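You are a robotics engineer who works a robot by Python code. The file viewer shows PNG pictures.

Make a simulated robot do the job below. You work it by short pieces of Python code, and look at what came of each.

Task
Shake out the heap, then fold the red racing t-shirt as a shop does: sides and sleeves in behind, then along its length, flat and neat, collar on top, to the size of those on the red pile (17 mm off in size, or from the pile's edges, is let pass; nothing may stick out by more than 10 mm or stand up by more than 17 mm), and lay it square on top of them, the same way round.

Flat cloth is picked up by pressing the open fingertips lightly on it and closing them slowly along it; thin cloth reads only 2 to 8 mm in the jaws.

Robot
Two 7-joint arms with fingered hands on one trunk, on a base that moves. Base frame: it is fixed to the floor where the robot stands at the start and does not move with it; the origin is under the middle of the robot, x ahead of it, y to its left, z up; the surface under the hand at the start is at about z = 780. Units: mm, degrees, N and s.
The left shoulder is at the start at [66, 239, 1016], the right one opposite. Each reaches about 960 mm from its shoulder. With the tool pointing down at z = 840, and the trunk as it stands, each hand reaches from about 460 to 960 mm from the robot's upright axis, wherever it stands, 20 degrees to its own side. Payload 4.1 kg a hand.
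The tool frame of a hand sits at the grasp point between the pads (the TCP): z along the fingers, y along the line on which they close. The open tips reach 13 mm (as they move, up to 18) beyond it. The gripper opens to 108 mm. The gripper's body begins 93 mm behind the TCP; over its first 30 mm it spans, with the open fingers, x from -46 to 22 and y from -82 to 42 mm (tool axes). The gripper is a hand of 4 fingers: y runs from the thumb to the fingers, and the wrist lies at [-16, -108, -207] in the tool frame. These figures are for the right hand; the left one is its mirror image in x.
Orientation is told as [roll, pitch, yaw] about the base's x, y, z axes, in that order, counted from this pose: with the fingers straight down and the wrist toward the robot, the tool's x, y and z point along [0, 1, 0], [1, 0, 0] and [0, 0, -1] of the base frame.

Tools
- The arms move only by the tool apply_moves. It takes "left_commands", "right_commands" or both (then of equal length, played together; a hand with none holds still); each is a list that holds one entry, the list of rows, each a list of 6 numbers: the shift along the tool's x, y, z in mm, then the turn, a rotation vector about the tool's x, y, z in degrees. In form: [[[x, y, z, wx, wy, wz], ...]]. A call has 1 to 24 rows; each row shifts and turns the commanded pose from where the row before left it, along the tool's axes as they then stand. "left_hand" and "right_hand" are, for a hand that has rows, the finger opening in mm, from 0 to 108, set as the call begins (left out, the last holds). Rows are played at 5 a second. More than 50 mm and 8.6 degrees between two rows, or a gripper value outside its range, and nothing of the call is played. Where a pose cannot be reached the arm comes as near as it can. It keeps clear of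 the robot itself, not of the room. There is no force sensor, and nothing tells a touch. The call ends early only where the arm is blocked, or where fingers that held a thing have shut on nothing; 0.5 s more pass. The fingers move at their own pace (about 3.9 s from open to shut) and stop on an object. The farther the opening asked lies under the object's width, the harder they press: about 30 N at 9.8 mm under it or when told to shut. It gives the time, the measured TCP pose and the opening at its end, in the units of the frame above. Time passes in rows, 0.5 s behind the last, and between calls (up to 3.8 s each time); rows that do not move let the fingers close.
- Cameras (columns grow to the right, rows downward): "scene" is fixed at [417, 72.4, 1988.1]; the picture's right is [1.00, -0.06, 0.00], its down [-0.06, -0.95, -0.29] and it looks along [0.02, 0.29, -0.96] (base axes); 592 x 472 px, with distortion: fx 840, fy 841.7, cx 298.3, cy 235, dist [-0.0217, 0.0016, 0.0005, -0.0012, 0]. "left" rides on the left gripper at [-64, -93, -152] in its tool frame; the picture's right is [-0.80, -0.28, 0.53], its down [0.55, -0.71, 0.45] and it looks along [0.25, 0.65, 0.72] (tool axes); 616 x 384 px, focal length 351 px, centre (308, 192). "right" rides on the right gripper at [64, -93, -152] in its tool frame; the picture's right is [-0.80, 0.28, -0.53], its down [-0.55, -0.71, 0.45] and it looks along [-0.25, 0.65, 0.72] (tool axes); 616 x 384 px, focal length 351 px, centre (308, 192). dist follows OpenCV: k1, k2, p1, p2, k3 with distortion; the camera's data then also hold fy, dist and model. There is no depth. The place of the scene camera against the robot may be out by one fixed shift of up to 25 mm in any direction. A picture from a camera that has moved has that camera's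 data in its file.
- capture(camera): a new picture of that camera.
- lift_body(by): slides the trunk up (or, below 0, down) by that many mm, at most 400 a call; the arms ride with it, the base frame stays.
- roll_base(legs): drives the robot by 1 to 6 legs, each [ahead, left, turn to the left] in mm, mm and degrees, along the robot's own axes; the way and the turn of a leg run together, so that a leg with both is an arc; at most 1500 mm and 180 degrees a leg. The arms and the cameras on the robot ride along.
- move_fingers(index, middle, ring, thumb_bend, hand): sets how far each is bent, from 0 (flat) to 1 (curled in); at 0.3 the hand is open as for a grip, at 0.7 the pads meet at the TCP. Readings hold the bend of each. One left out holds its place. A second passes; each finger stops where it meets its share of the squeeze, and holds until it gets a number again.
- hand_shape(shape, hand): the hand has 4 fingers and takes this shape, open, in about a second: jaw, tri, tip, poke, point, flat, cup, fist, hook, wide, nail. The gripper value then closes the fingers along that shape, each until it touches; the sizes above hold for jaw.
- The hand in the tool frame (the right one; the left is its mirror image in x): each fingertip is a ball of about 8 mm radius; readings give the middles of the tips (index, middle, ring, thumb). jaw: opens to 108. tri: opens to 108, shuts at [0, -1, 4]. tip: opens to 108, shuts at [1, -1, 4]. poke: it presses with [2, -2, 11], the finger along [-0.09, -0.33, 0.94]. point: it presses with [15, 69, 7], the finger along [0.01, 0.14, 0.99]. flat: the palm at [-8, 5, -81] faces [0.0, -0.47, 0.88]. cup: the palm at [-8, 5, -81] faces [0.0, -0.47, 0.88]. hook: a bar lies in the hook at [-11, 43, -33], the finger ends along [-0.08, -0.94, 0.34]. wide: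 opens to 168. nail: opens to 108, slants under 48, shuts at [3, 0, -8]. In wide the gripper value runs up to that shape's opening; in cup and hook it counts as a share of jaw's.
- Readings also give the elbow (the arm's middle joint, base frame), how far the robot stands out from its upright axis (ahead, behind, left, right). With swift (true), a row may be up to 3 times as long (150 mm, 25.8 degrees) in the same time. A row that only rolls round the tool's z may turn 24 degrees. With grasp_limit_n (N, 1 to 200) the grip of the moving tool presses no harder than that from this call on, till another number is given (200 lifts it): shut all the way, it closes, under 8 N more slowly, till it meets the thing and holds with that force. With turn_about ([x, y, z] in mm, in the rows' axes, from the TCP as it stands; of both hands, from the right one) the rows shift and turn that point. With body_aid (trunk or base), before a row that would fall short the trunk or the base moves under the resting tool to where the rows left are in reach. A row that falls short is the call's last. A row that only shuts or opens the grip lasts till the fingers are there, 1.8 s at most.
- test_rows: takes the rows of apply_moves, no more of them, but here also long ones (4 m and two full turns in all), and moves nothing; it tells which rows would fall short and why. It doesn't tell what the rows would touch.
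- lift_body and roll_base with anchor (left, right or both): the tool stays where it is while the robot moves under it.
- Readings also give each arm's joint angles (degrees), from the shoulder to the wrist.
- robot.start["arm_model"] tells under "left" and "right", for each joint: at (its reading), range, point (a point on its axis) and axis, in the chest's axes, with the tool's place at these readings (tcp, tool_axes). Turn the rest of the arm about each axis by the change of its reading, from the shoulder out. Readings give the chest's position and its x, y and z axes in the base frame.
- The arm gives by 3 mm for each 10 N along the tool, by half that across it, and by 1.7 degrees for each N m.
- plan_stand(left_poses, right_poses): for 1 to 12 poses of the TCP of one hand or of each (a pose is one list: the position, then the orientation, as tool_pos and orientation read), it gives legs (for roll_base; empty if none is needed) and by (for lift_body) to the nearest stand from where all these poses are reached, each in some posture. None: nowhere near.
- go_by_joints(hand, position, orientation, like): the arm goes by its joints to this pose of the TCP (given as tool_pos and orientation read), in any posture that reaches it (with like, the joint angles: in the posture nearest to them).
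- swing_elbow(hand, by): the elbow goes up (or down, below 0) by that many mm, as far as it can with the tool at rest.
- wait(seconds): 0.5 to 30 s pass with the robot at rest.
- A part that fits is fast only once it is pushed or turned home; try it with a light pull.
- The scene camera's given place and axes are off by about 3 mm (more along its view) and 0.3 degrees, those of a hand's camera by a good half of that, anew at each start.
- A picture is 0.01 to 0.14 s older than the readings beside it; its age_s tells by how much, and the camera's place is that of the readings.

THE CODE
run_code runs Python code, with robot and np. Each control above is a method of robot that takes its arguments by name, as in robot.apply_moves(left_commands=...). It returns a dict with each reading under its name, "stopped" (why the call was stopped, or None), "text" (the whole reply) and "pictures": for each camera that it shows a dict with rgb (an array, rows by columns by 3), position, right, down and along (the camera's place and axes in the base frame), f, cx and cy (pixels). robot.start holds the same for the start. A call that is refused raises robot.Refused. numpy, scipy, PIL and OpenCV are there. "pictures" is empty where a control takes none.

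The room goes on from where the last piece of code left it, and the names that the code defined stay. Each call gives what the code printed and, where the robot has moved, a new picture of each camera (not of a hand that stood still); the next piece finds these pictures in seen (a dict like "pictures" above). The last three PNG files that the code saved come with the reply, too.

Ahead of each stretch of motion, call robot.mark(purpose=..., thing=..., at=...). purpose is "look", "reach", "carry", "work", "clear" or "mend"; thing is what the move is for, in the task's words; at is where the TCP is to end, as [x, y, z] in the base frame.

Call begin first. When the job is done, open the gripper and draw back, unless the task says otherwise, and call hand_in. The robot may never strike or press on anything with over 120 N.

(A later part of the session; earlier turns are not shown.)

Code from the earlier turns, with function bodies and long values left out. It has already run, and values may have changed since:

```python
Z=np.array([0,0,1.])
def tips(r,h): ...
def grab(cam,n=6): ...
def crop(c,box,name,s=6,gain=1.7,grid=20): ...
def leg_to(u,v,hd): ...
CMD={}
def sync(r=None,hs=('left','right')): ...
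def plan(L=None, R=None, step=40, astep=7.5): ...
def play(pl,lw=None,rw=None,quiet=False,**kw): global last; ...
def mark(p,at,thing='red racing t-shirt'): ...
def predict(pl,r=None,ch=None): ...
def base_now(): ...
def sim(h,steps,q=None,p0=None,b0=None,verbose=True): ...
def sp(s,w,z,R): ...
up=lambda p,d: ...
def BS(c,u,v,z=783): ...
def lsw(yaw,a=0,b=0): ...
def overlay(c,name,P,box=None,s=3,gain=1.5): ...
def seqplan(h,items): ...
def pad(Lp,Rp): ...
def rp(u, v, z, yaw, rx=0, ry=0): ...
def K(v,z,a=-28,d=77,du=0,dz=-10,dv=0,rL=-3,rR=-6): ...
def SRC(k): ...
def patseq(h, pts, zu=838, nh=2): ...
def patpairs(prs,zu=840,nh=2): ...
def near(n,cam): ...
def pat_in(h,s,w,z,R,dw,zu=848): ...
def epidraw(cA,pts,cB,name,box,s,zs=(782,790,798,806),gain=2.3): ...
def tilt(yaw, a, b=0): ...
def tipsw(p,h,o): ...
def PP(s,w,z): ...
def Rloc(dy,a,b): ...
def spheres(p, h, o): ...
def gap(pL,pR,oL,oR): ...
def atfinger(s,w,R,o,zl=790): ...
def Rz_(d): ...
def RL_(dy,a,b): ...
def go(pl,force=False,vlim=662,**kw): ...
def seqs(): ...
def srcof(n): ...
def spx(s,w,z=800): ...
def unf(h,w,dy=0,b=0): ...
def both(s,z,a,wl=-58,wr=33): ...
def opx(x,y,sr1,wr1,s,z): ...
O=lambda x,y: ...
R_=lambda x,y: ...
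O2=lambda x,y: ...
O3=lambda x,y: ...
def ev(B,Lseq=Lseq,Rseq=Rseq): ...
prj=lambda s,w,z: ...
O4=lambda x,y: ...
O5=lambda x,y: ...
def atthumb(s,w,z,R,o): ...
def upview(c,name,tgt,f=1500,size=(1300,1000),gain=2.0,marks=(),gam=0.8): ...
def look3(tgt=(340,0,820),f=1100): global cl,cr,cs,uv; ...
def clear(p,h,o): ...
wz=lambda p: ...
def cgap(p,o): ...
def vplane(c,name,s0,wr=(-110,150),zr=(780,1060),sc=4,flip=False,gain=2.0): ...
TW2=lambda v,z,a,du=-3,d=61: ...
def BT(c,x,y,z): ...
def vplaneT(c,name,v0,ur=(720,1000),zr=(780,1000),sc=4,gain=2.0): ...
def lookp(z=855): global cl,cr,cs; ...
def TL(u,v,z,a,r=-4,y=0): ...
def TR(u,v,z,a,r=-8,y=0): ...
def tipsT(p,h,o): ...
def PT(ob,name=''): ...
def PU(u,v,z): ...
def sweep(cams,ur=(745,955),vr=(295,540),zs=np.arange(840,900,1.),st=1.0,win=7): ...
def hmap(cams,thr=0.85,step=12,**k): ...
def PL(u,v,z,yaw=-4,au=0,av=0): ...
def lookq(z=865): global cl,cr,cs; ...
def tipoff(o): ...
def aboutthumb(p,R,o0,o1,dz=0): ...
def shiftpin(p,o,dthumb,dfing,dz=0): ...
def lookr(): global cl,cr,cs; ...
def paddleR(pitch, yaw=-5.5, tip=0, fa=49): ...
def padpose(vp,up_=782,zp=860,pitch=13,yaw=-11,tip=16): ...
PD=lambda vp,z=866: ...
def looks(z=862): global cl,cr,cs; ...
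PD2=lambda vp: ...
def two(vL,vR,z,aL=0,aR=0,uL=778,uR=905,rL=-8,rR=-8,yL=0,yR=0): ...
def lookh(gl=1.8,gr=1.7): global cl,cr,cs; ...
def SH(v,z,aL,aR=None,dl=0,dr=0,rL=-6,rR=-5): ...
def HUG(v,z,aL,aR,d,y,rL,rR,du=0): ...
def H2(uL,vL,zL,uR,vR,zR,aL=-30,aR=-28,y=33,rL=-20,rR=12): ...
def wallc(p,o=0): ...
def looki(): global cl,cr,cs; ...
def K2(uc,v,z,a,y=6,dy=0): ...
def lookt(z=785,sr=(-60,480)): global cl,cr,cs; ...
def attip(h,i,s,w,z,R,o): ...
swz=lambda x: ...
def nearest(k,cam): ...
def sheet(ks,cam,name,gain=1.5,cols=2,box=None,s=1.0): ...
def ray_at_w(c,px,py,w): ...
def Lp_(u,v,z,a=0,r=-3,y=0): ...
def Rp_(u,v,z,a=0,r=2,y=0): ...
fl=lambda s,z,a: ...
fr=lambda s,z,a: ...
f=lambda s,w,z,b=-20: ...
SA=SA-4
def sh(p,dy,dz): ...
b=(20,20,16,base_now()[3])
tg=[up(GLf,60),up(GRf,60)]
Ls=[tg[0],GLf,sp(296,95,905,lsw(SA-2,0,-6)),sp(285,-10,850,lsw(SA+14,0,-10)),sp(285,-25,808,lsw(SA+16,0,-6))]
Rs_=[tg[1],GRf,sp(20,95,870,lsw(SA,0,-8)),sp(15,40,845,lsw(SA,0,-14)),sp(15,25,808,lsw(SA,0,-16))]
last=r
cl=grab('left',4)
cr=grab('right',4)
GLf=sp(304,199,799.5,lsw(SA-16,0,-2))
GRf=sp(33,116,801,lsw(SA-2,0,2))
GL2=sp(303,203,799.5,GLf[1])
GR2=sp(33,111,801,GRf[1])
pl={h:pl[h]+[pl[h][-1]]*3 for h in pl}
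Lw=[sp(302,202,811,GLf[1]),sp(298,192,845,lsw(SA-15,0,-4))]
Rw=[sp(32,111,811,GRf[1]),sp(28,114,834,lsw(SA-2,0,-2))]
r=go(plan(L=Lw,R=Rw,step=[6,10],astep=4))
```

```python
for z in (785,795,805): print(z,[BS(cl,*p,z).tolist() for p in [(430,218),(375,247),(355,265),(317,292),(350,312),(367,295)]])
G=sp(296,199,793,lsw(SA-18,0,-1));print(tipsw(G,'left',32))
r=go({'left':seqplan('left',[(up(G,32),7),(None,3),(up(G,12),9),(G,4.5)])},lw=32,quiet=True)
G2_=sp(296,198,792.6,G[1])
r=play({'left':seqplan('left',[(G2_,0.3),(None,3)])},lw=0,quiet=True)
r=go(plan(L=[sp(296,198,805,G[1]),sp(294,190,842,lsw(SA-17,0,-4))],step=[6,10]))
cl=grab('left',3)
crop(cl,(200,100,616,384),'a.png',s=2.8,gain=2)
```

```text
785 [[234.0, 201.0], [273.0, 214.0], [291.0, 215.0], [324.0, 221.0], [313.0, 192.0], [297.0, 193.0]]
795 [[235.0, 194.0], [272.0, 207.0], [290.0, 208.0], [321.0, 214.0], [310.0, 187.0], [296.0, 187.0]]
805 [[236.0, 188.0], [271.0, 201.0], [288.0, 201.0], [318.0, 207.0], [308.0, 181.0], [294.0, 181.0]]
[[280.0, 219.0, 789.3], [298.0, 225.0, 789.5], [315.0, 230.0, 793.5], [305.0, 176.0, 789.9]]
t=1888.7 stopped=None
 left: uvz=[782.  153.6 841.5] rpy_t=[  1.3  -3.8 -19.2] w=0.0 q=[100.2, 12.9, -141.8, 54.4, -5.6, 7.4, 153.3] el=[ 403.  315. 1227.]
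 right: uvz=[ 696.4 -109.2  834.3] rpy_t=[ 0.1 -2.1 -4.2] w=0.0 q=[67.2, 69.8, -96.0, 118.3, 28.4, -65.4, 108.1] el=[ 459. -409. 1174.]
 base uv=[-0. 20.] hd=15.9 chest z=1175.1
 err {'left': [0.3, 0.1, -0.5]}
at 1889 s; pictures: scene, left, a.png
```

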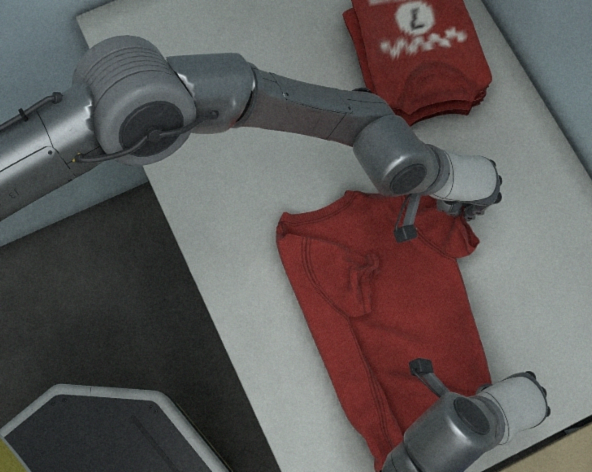

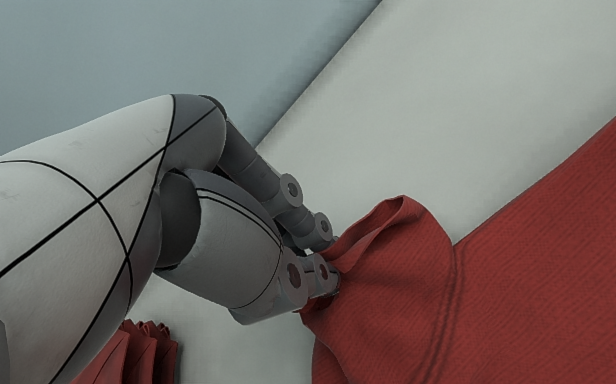

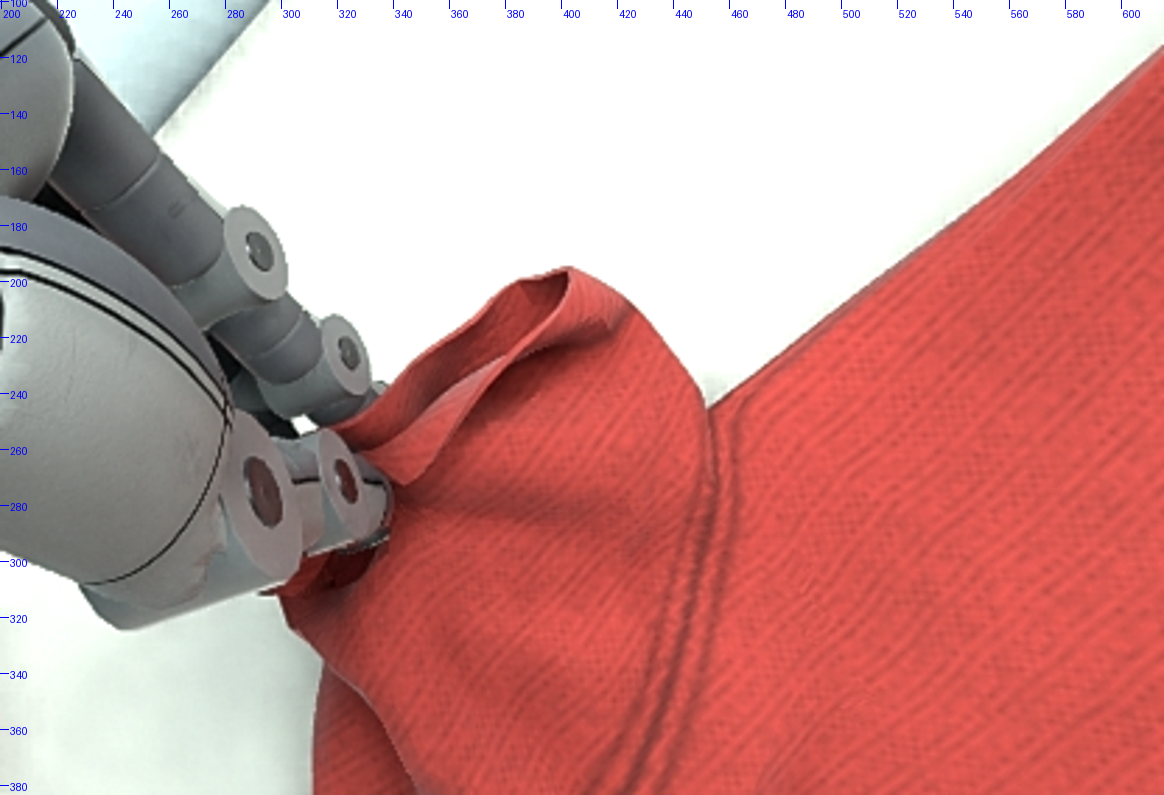

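```python
Lw=[sp(292,160,868,lsw(SA-13,0,-6)),sp(290,120,886,lsw(SA-9,0,-8)),sp(288,78,890,lsw(SA-4,0,-10))]
Rw=[sp(26,104,848,lsw(SA-2,0,-5)),sp(25,92,857,lsw(SA-2,0,-8)),sp(24,76,862,lsw(SA-1,0,-10))]
pl=plan(L=Lw,R=Rw,step=13,astep=3);predict(pl)
r=go(pl)
lookt()
crop(cl,(200,0,616,384),'a.png',s=2.8,gain=2);crop(cr,(0,100,440,384),'b.png',s=2.6,gain=1.6)
```

```text
left q [ 118.   18. -147.   98.    8.  -28.  158.] elbow [ 379.  303. 1352.] vmax 313.0 zmin 1239.0 err 0.0
right q [ 65.  73. -97. 128.  16. -74. 114.] elbow [ 449. -431. 1172.] vmax -412.0 zmin 1171.0 err 0.0
t=1891.8 stopped=None
 left: uvz=[669.7 152.3 889.6] rpy_t=[ 0.8 -9.7 -6.1] w=0.0 q=[115.6, 21.1, -142.4, 99.7, 13.6, -30.2, 148.3] el=[ 375.  328. 1344.]
 right: uvz=[ 658.2 -111.8  862.6] rpy_t=[ 0.2 -9.9 -3.1] w=0.0 q=[64.2, 73.3, -95.9, 128.7, 16.1, -73.7, 113.9] el=[ 443. -430. 1174.]
 base uv=[-0. 20.] hd=15.9 chest z=1175.7
 err {'left': [0.2, 1.0, -0.4], 'right': [-0.1, 0.6, 0.6]}
{70: (-74, 98), 100: (-80, 96), 130: (-81, 97), 160: (-80, 99), 190: (-80, 98), 220: (-79, 99), 250: (-78, 106), 280: (-77, 106), 310: (-77, 62), 340: (-75, -46), 370: (-71, -68)}
at 1892 s; pictures: scene, right, left, o.png, a.png, b.png
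```

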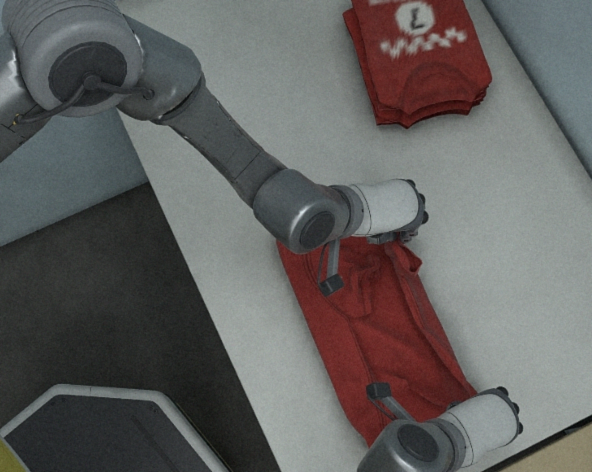

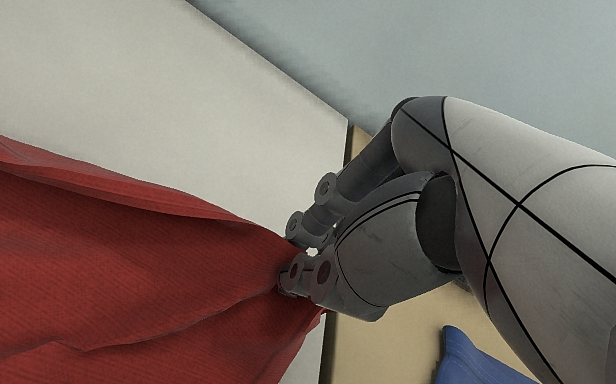

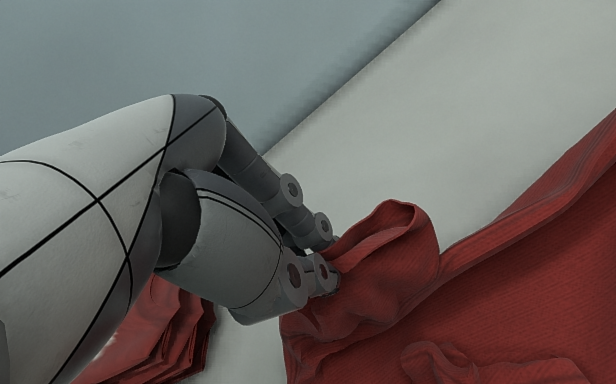

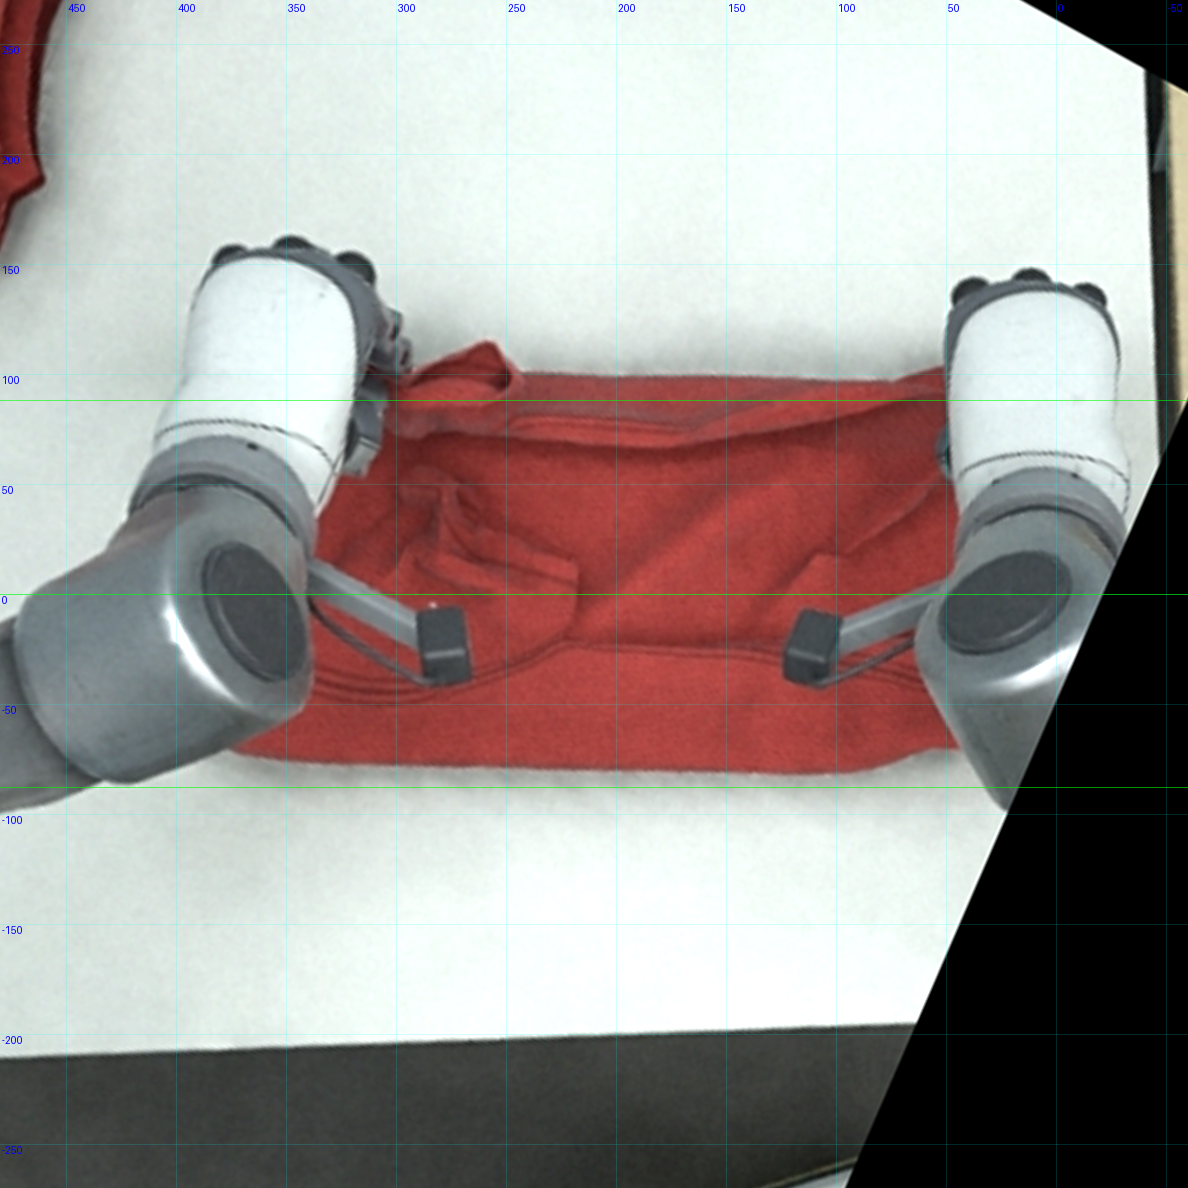

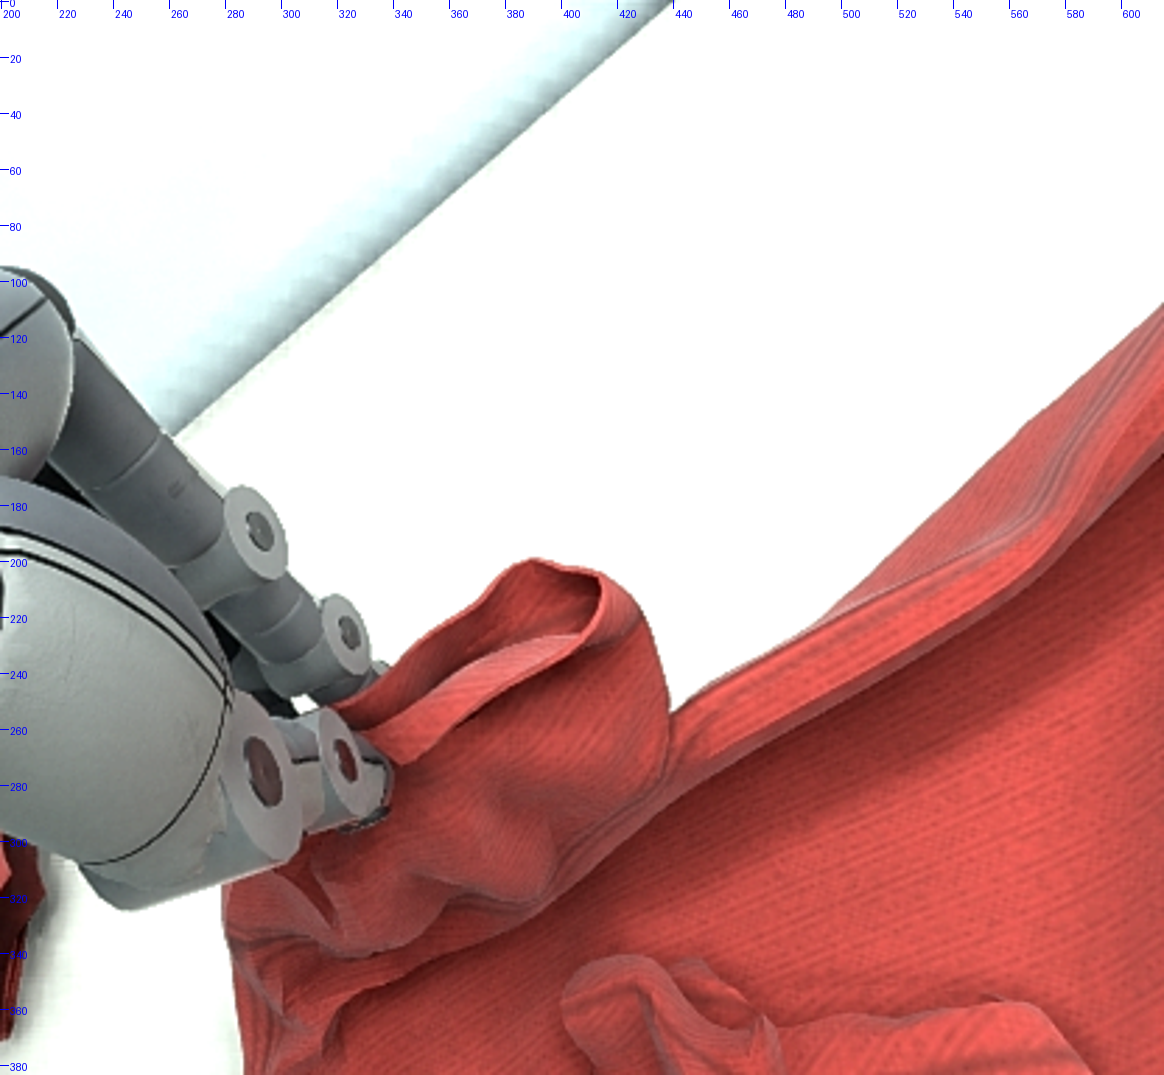

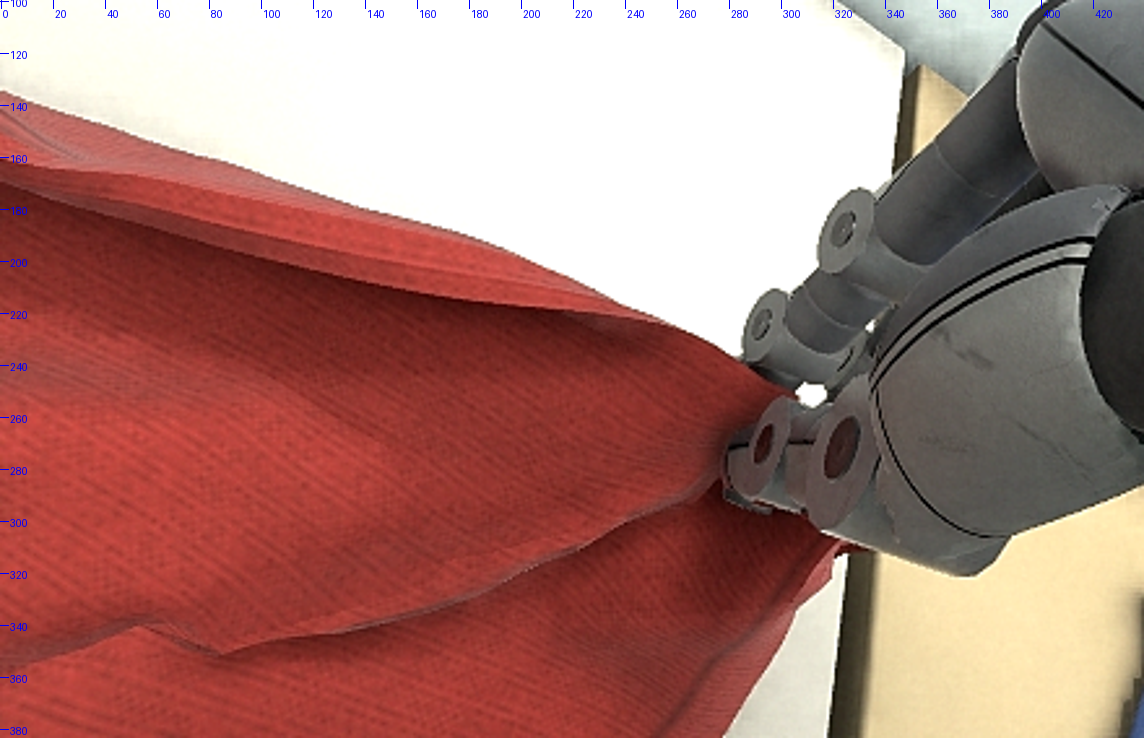

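```python
Lw=[sp(287,46,876,lsw(SA+0,0,-11)),sp(286,18,850,lsw(SA+4,0,-12))]
Rw=[sp(23,66,845,lsw(SA-1,0,-12)),sp(22,46,828,lsw(SA,0,-14))]
pl=plan(L=Lw,R=Rw,step=10,astep=3);predict(pl)
r=go(pl)
lookt()
crop(cl,(200,0,616,384),'a.png',s=2.8,gain=2);crop(cr,(0,60,440,384),'b.png',s=2.6,gain=1.6)
```

```text
left q [ 112.   20. -142.  110.   14.  -48.  156.] elbow [ 387.  325. 1320.] vmax 328.0 zmin 1320.0 err 0.0
right q [ 58.  71. -99. 129.   4. -78. 119.] elbow [ 443. -433. 1137.] vmax -431.0 zmin 1137.0 err 0.0
t=1894.5 stopped=None
 left: uvz=[609.4 151.5 850. ] rpy_t=[ -0.6 -11.8   2.1] w=0.0 q=[104.1, 26.2, -131.5, 111.7, 17.5, -54.4, 140.6] el=[ 381.  382. 1283.]
 right: uvz=[ 628.2 -112.6  827.9] rpy_t=[ -0.2 -13.9  -2.1] w=0.0 q=[58.1, 70.9, -98.8, 129.8, 3.5, -78.1, 118.7] el=[ 439. -431. 1141.]
 base uv=[-0. 20.] hd=15.9 chest z=1176.0
 err {'left': [-0.1, 0.1, 0.0], 'right': [-0.1, 0.8, -0.1]}
{40: (92, 105), 70: (-74, 97), 100: (-62, 89), 130: (-81, 91), 160: (-80, 91), 190: (-80, 92), 220: (-79, 92), 250: (-78, 94), 280: (-76, 91), 310: (-50, 91), 340: (75, 89), 370: (65, 85), 400: (-54, 56)}
at 1895 s; pictures: scene, right, left, o.png, a.png, b.png
```

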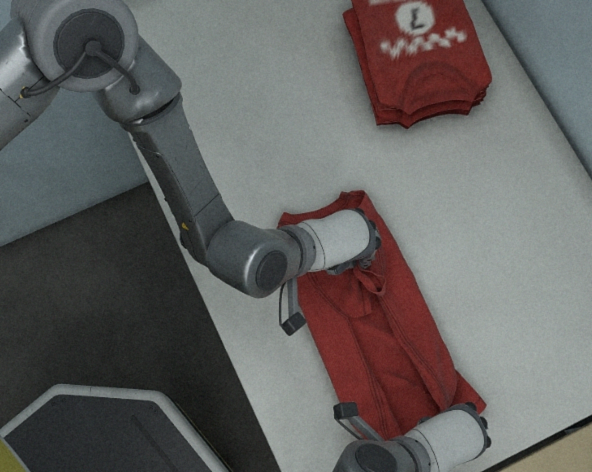

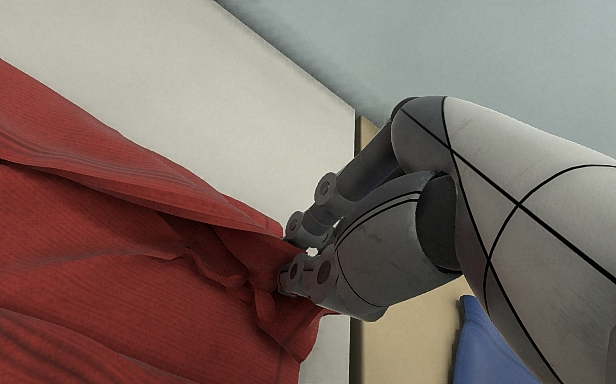

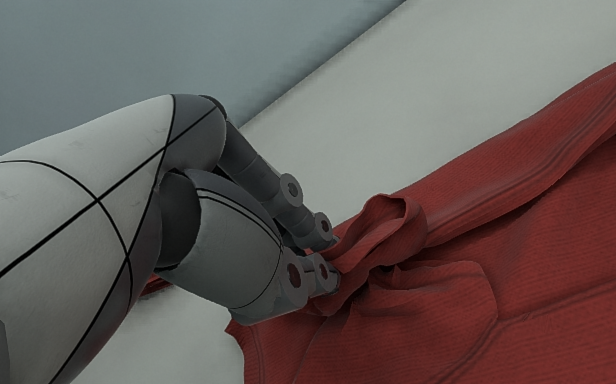

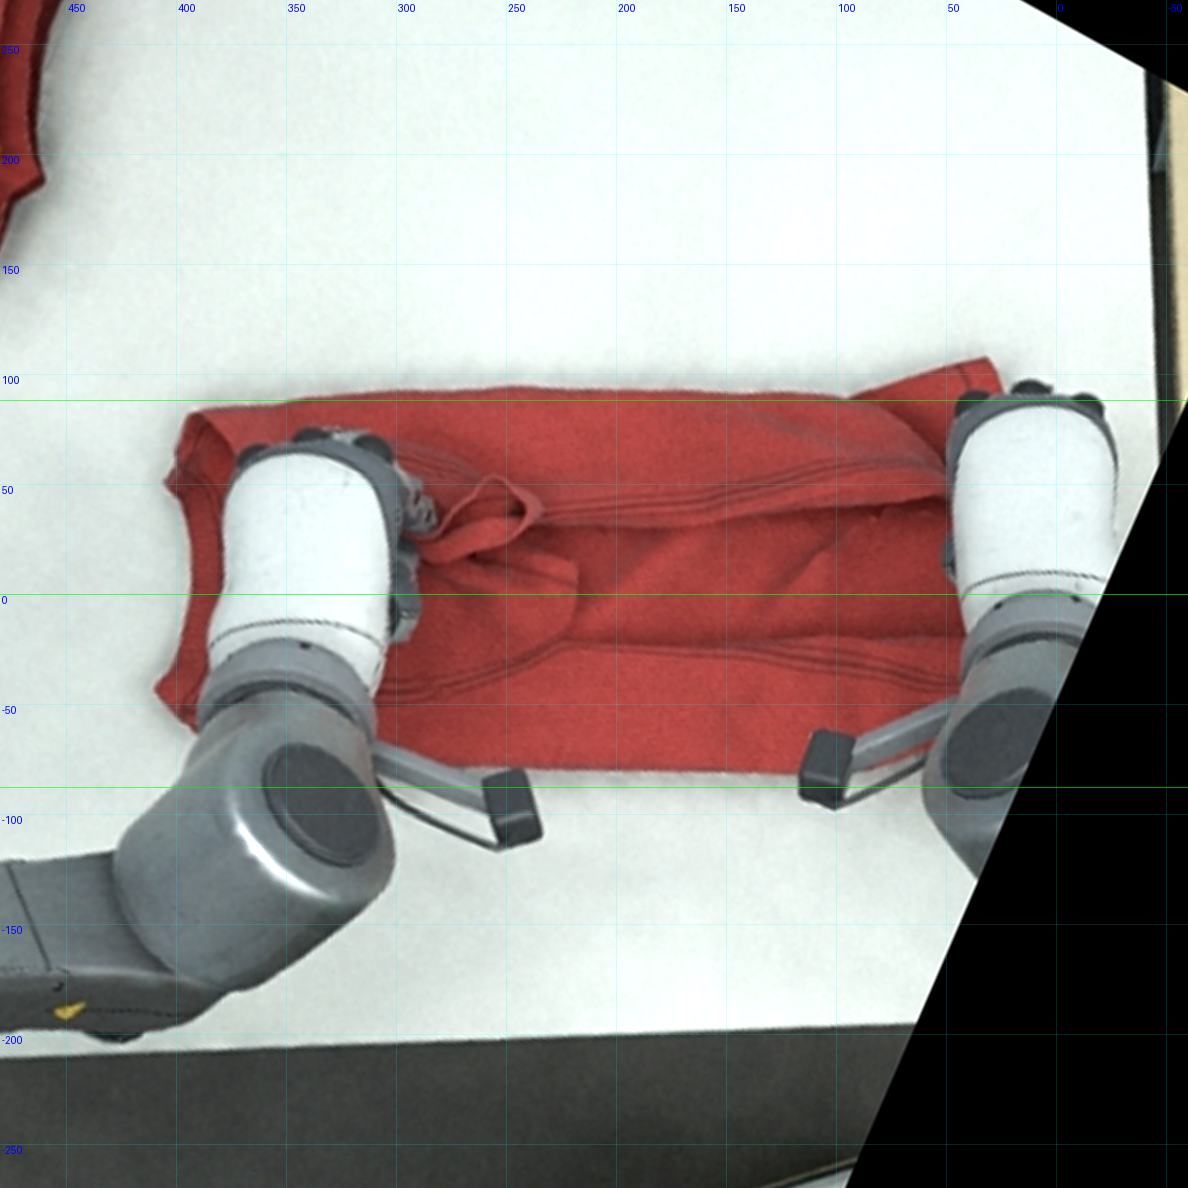

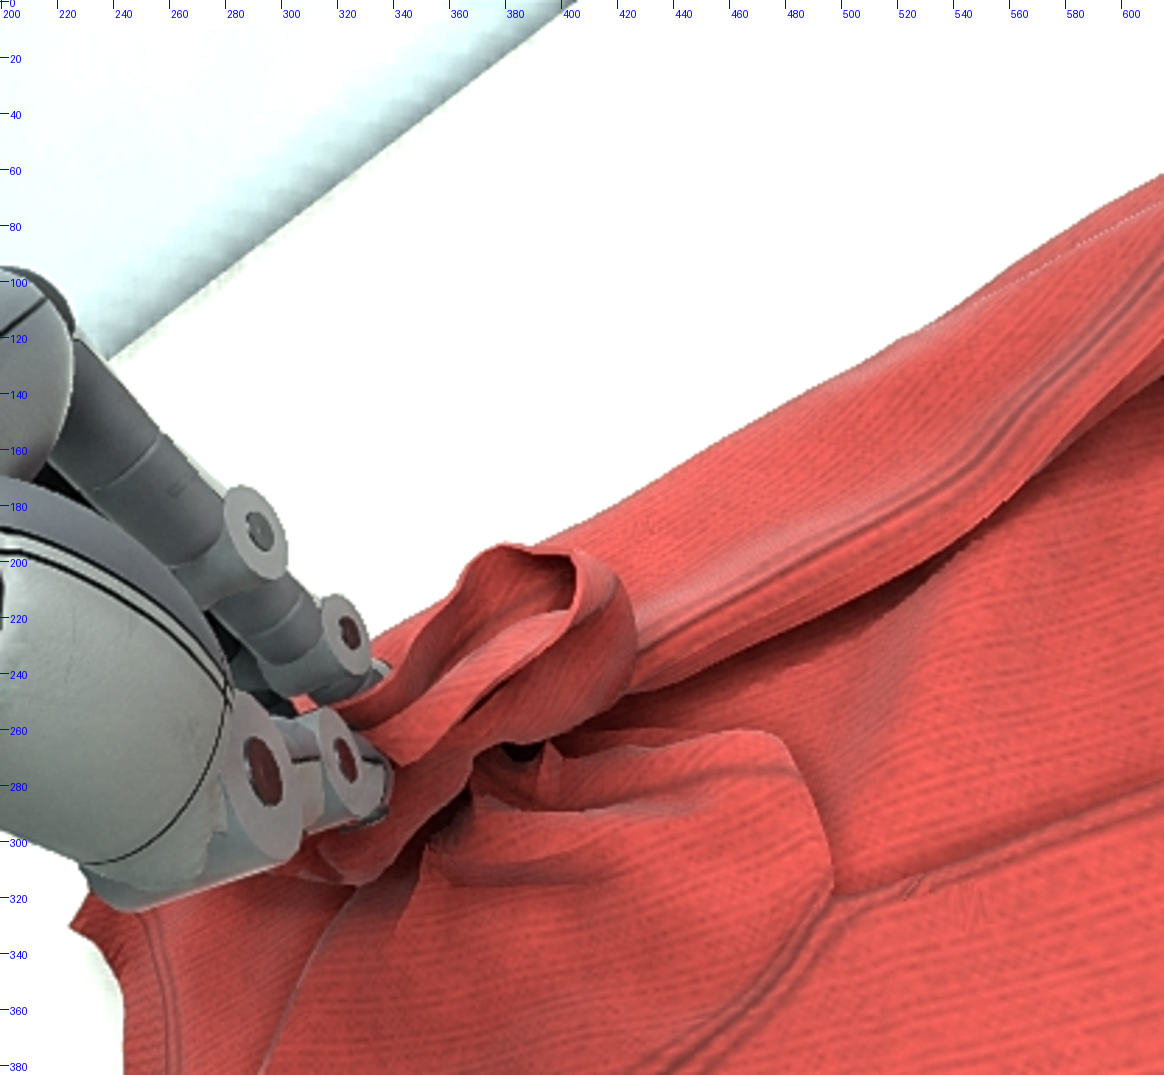

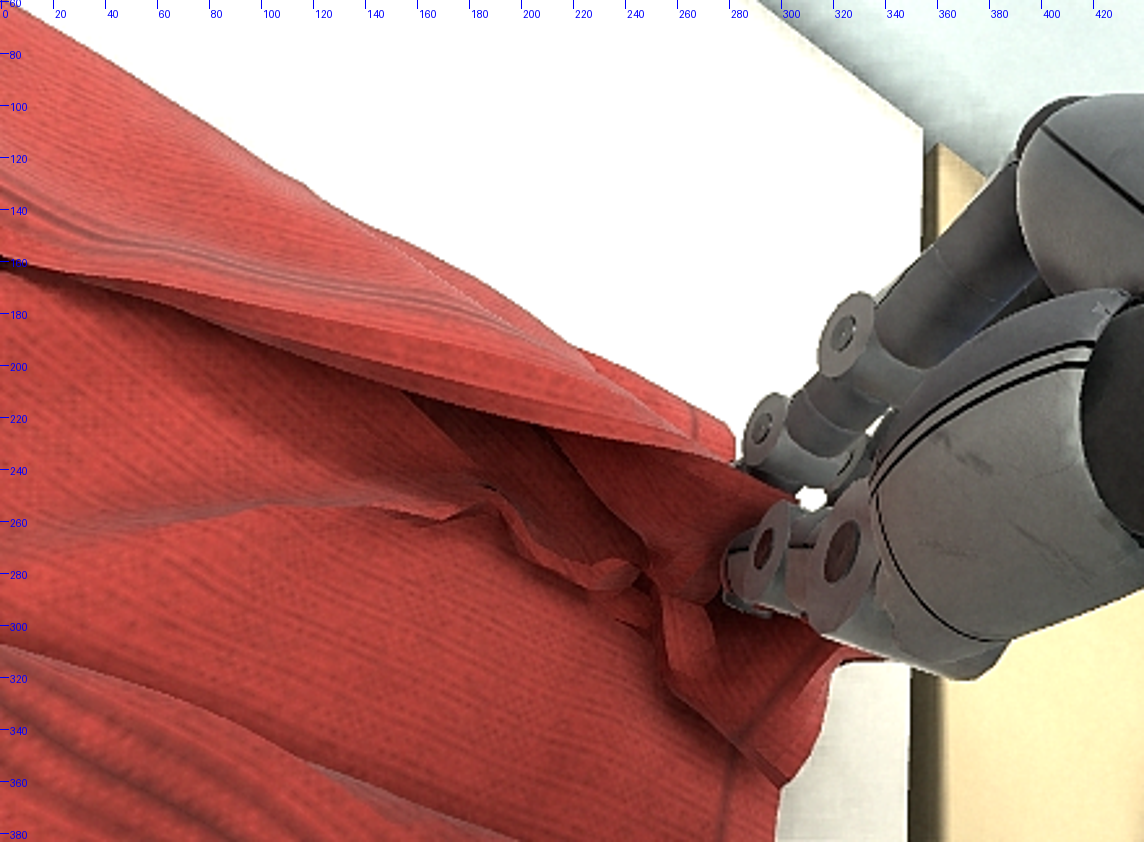

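```python
L0=CMD['left']
Lw=[L0,L0,L0,sp(286,8,838,lsw(SA+6,0,-13)),sp(285,0,826,lsw(SA+7,0,-14))]
Rw=[sp(20,74,828,lsw(SA,0,-8)),sp(19,98,812,lsw(SA,0,-4)),sp(17,76,820,lsw(SA,0,-9)),sp(15,48,824,lsw(SA,0,-13)),sp(14,22,817,lsw(SA,0,-15))]
pl=plan(L=Lw,R=Rw,step=10,astep=3);predict(pl)
r=go(pl)
lookt()
crop(cl,(200,0,616,384),'a.png',s=2.8,gain=2);crop(cr,(0,60,440,384),'b.png',s=2.6,gain=1.6)
```

```text
left q [ 100.   25. -132.  113.   14.  -61.  145.] elbow [ 389.  381. 1253.] vmax 382.0 zmin 1253.0 err 0.0
right q [  55.   71. -100.  132.   -2.  -81.  121.] elbow [ 434. -440. 1125.] vmax -420.0 zmin 1125.0 err 0.0
t=1898.2 stopped=None
 left: uvz=[592.  151.8 826.4] rpy_t=[ -1.8 -13.8   5.2] w=0.0 q=[93.9, 28.5, -124.3, 113.4, 14.5, -65.1, 135.8] el=[ 378.  416. 1220.]
 right: uvz=[ 603.5 -120.1  817.3] rpy_t=[  0.1 -14.8  -2.1] w=0.0 q=[55.6, 71.3, -100.8, 132.1, -1.6, -80.6, 121.2] el=[ 431. -438. 1131.]
 base uv=[-0. 20.] hd=15.9 chest z=1175.2
 err {'left': [0.5, 0.7, 0.4], 'right': [-0.5, 0.4, 0.3]}
{40: (-70, 93), 70: (-74, 87), 100: (-81, 76), 130: (-82, 80), 160: (-80, 82), 190: (-80, 84), 220: (-80, 87), 250: (-79, 89), 280: (-78, 88), 310: (49, 88), 340: (42, 87), 370: (-32, 84), 400: (-50, 54)}
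at 1905 s; pictures: scene, right, left, o.png, a.png, b.png
```

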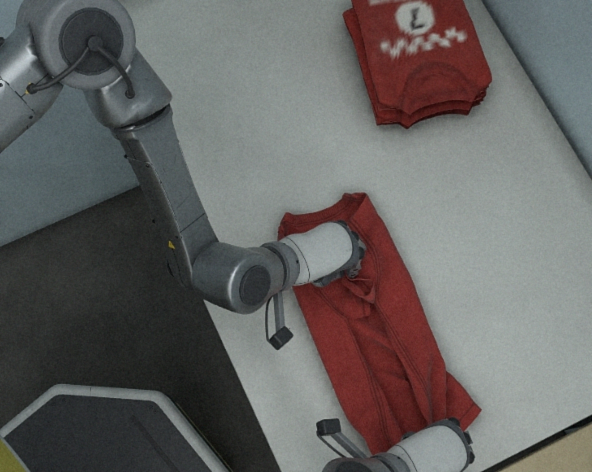

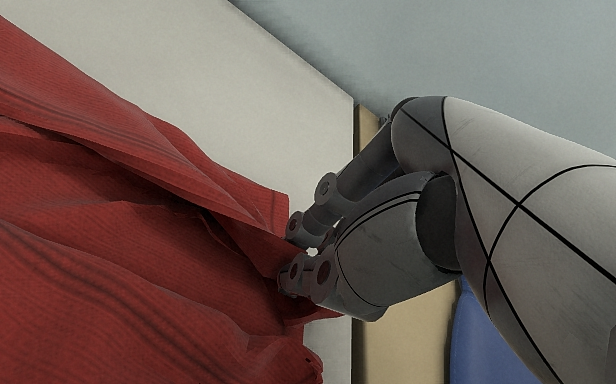

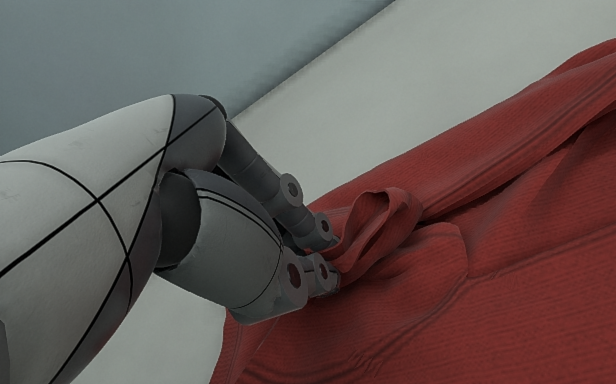

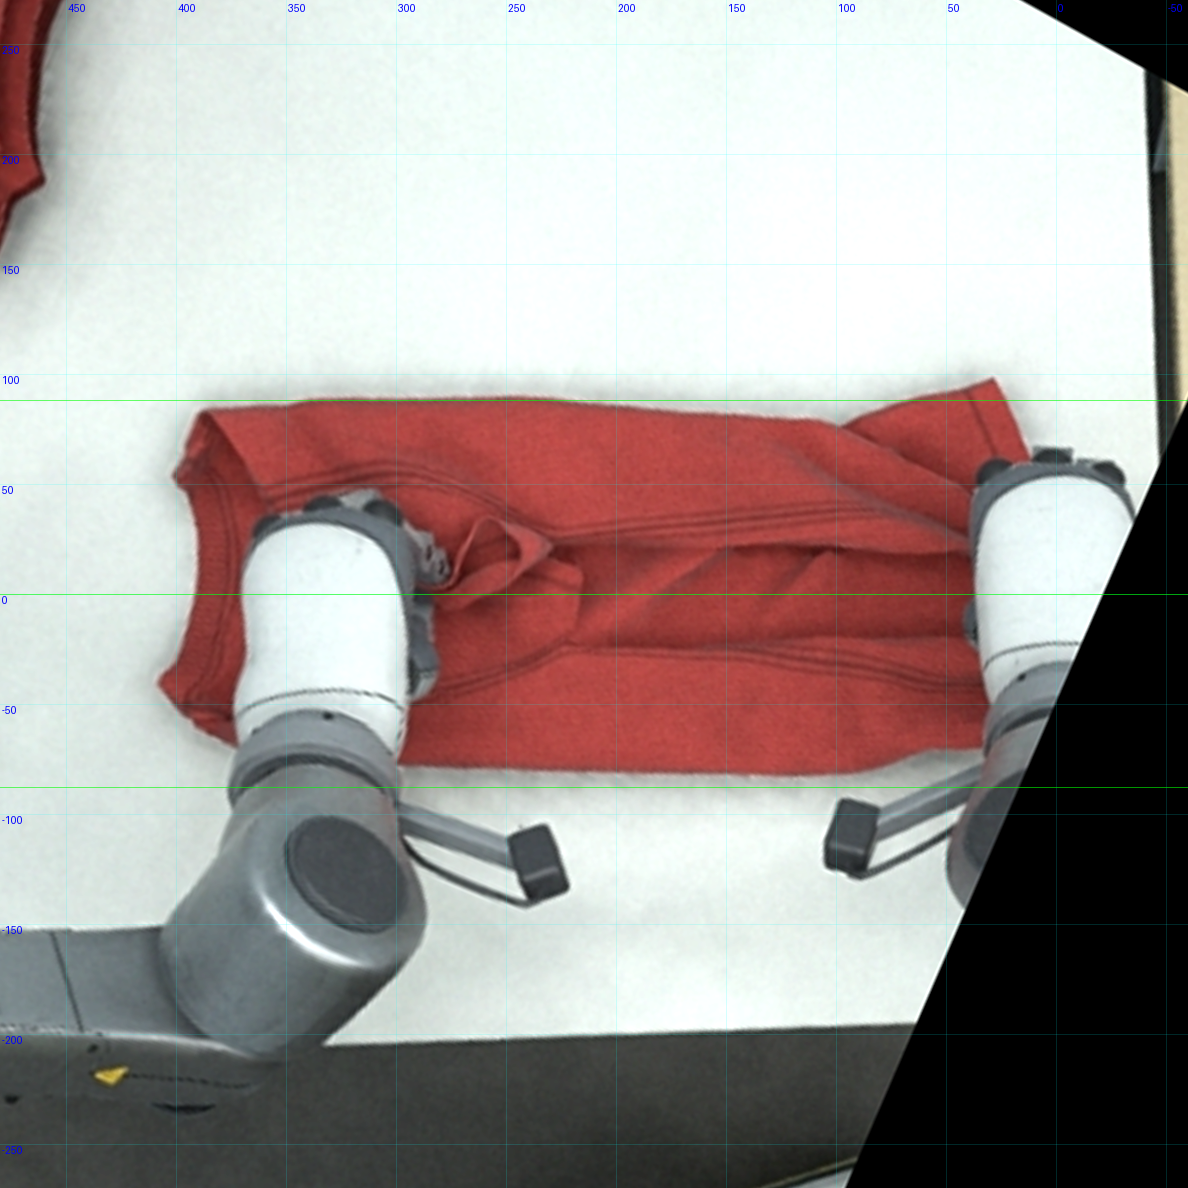

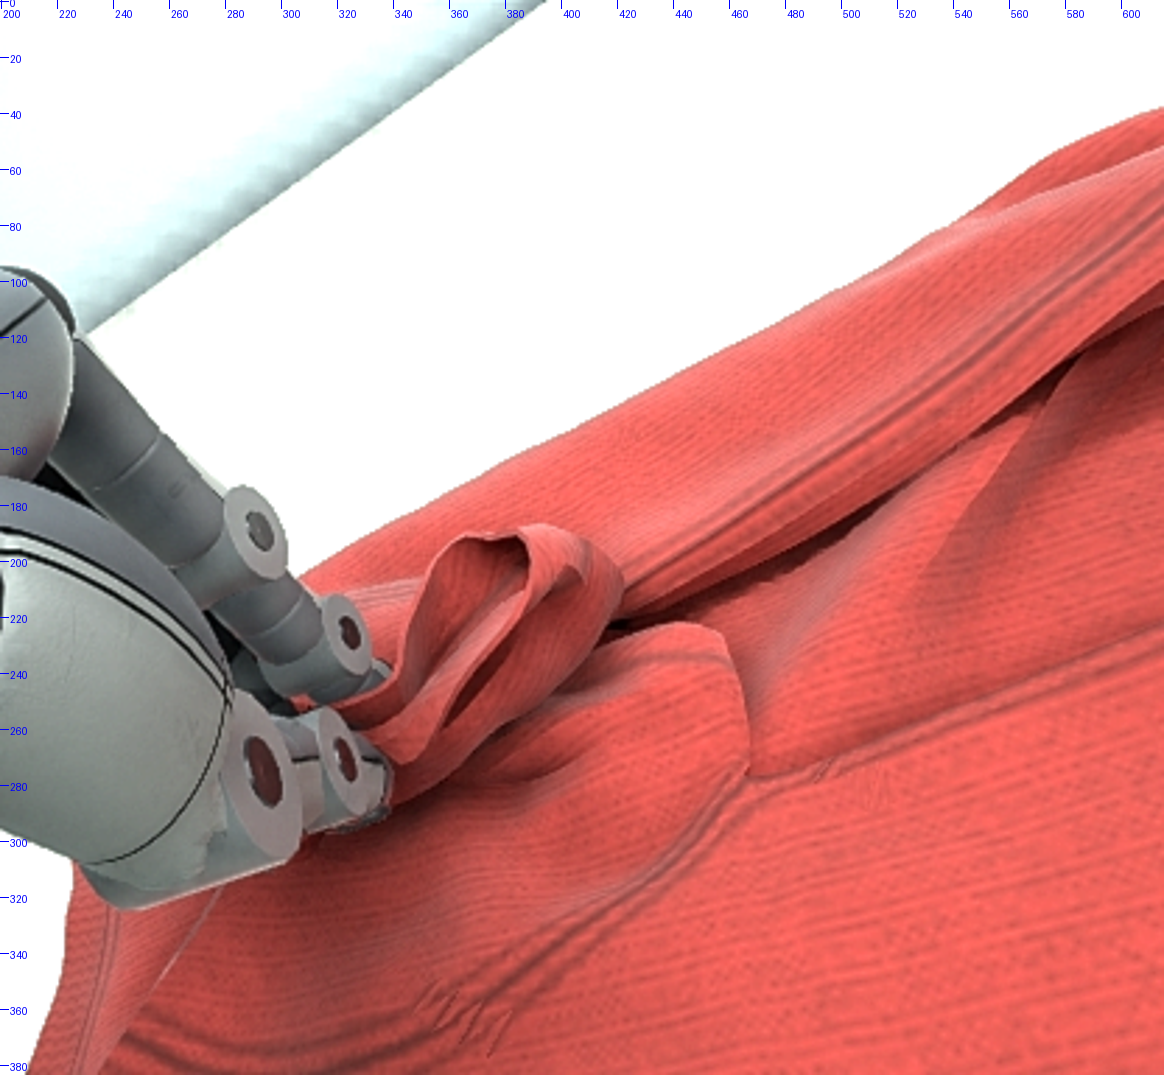

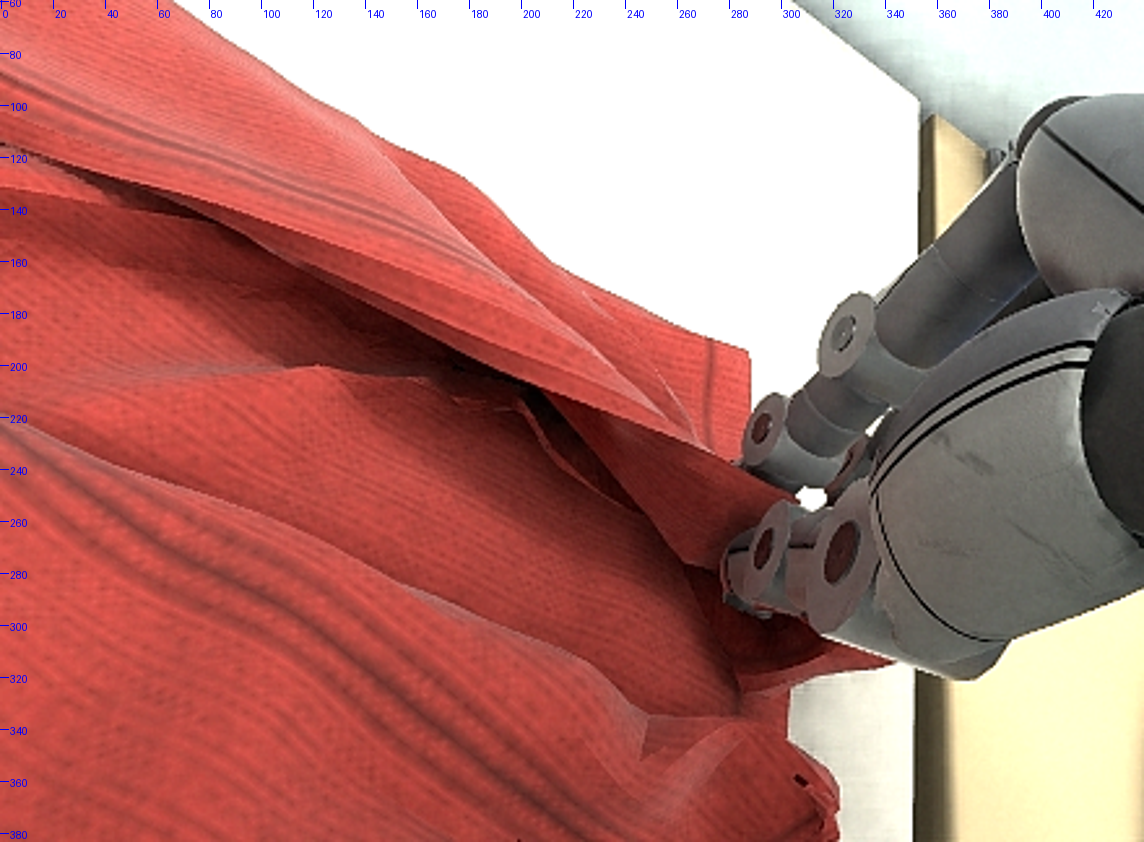

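```python
Lw=[sp(285,6,828,lsw(SA+6,0,-20)),sp(285,7,824,lsw(SA+6,0,-26)),sp(285,5,820,lsw(SA+6,0,-30))]
Rw=[sp(14,36,828,lsw(SA,0,-13)),sp(14,48,824,lsw(SA,0,-12)),sp(14,42,812,lsw(SA,0,-14))]
sim('left',[(p,None) for p in Lw+[sp(283,-45,822,lsw(SA+6,0,-24))]])
r=go(plan(L=Lw,R=Rw,step=7,astep=3))
lookt()
crop(cl,(200,0,616,384),'a.png',s=2.8,gain=2);crop(cr,(0,60,440,384),'b.png',s=2.6,gain=1.6)
```

```text
l [597. 151. 828.] q [  92.   28. -125.  112.    7.  -69.  138.] el [ 378.  416. 1204.] vmax 416 marg 22 err 0.0
  l [598. 151. 824.] q [  89.   27. -126.  111.    0.  -74.  141.] el [ 378.  416. 1183.] vmax 416 marg 21 err 0.0
  l [596. 151. 820.] q [  87.   26. -127.  110.   -4.  -78.  143.] el [ 377.  415. 1168.] vmax 415 marg 20 err 0.0
  l [546. 151. 822.] q [  88.   28. -127.  119.    0.  -81.  142.] el [ 375.  423. 1181.] vmax 423 marg 20 err 0.0
t=1911.6 stopped=None
 left: uvz=[596.3 151.8 820.4] rpy_t=[ -3.4 -29.6   4.8] w=0.0 q=[83.8, 28.0, -123.4, 110.8, -5.7, -78.7, 138.2] el=[ 368.  431. 1151.]
 right: uvz=[ 623.9 -120.5  812.6] rpy_t=[ -0.  -14.1  -2.1] w=0.0 q=[56.1, 71.1, -99.3, 128.8, 0.8, -77.1, 119.9] el=[ 433. -436. 1132.]
 base uv=[-0. 20.] hd=15.9 chest z=1174.4
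 err {'left': [-0.2, 0.9, 0.4], 'right': [-0.1, 0.8, 0.6]}
{40: (-54, 98), 70: (-67, 89), 100: (-70, 85), 130: (-82, 88), 160: (-80, 88), 190: (-80, 88), 220: (-80, 90), 250: (-79, 90), 280: (-77, 90), 310: (41, 90), 340: (30, 88), 370: (-70, 85), 400: (-50, 55)}
at 1912 s; pictures: scene, right, left, o.png, a.png, b.png
```

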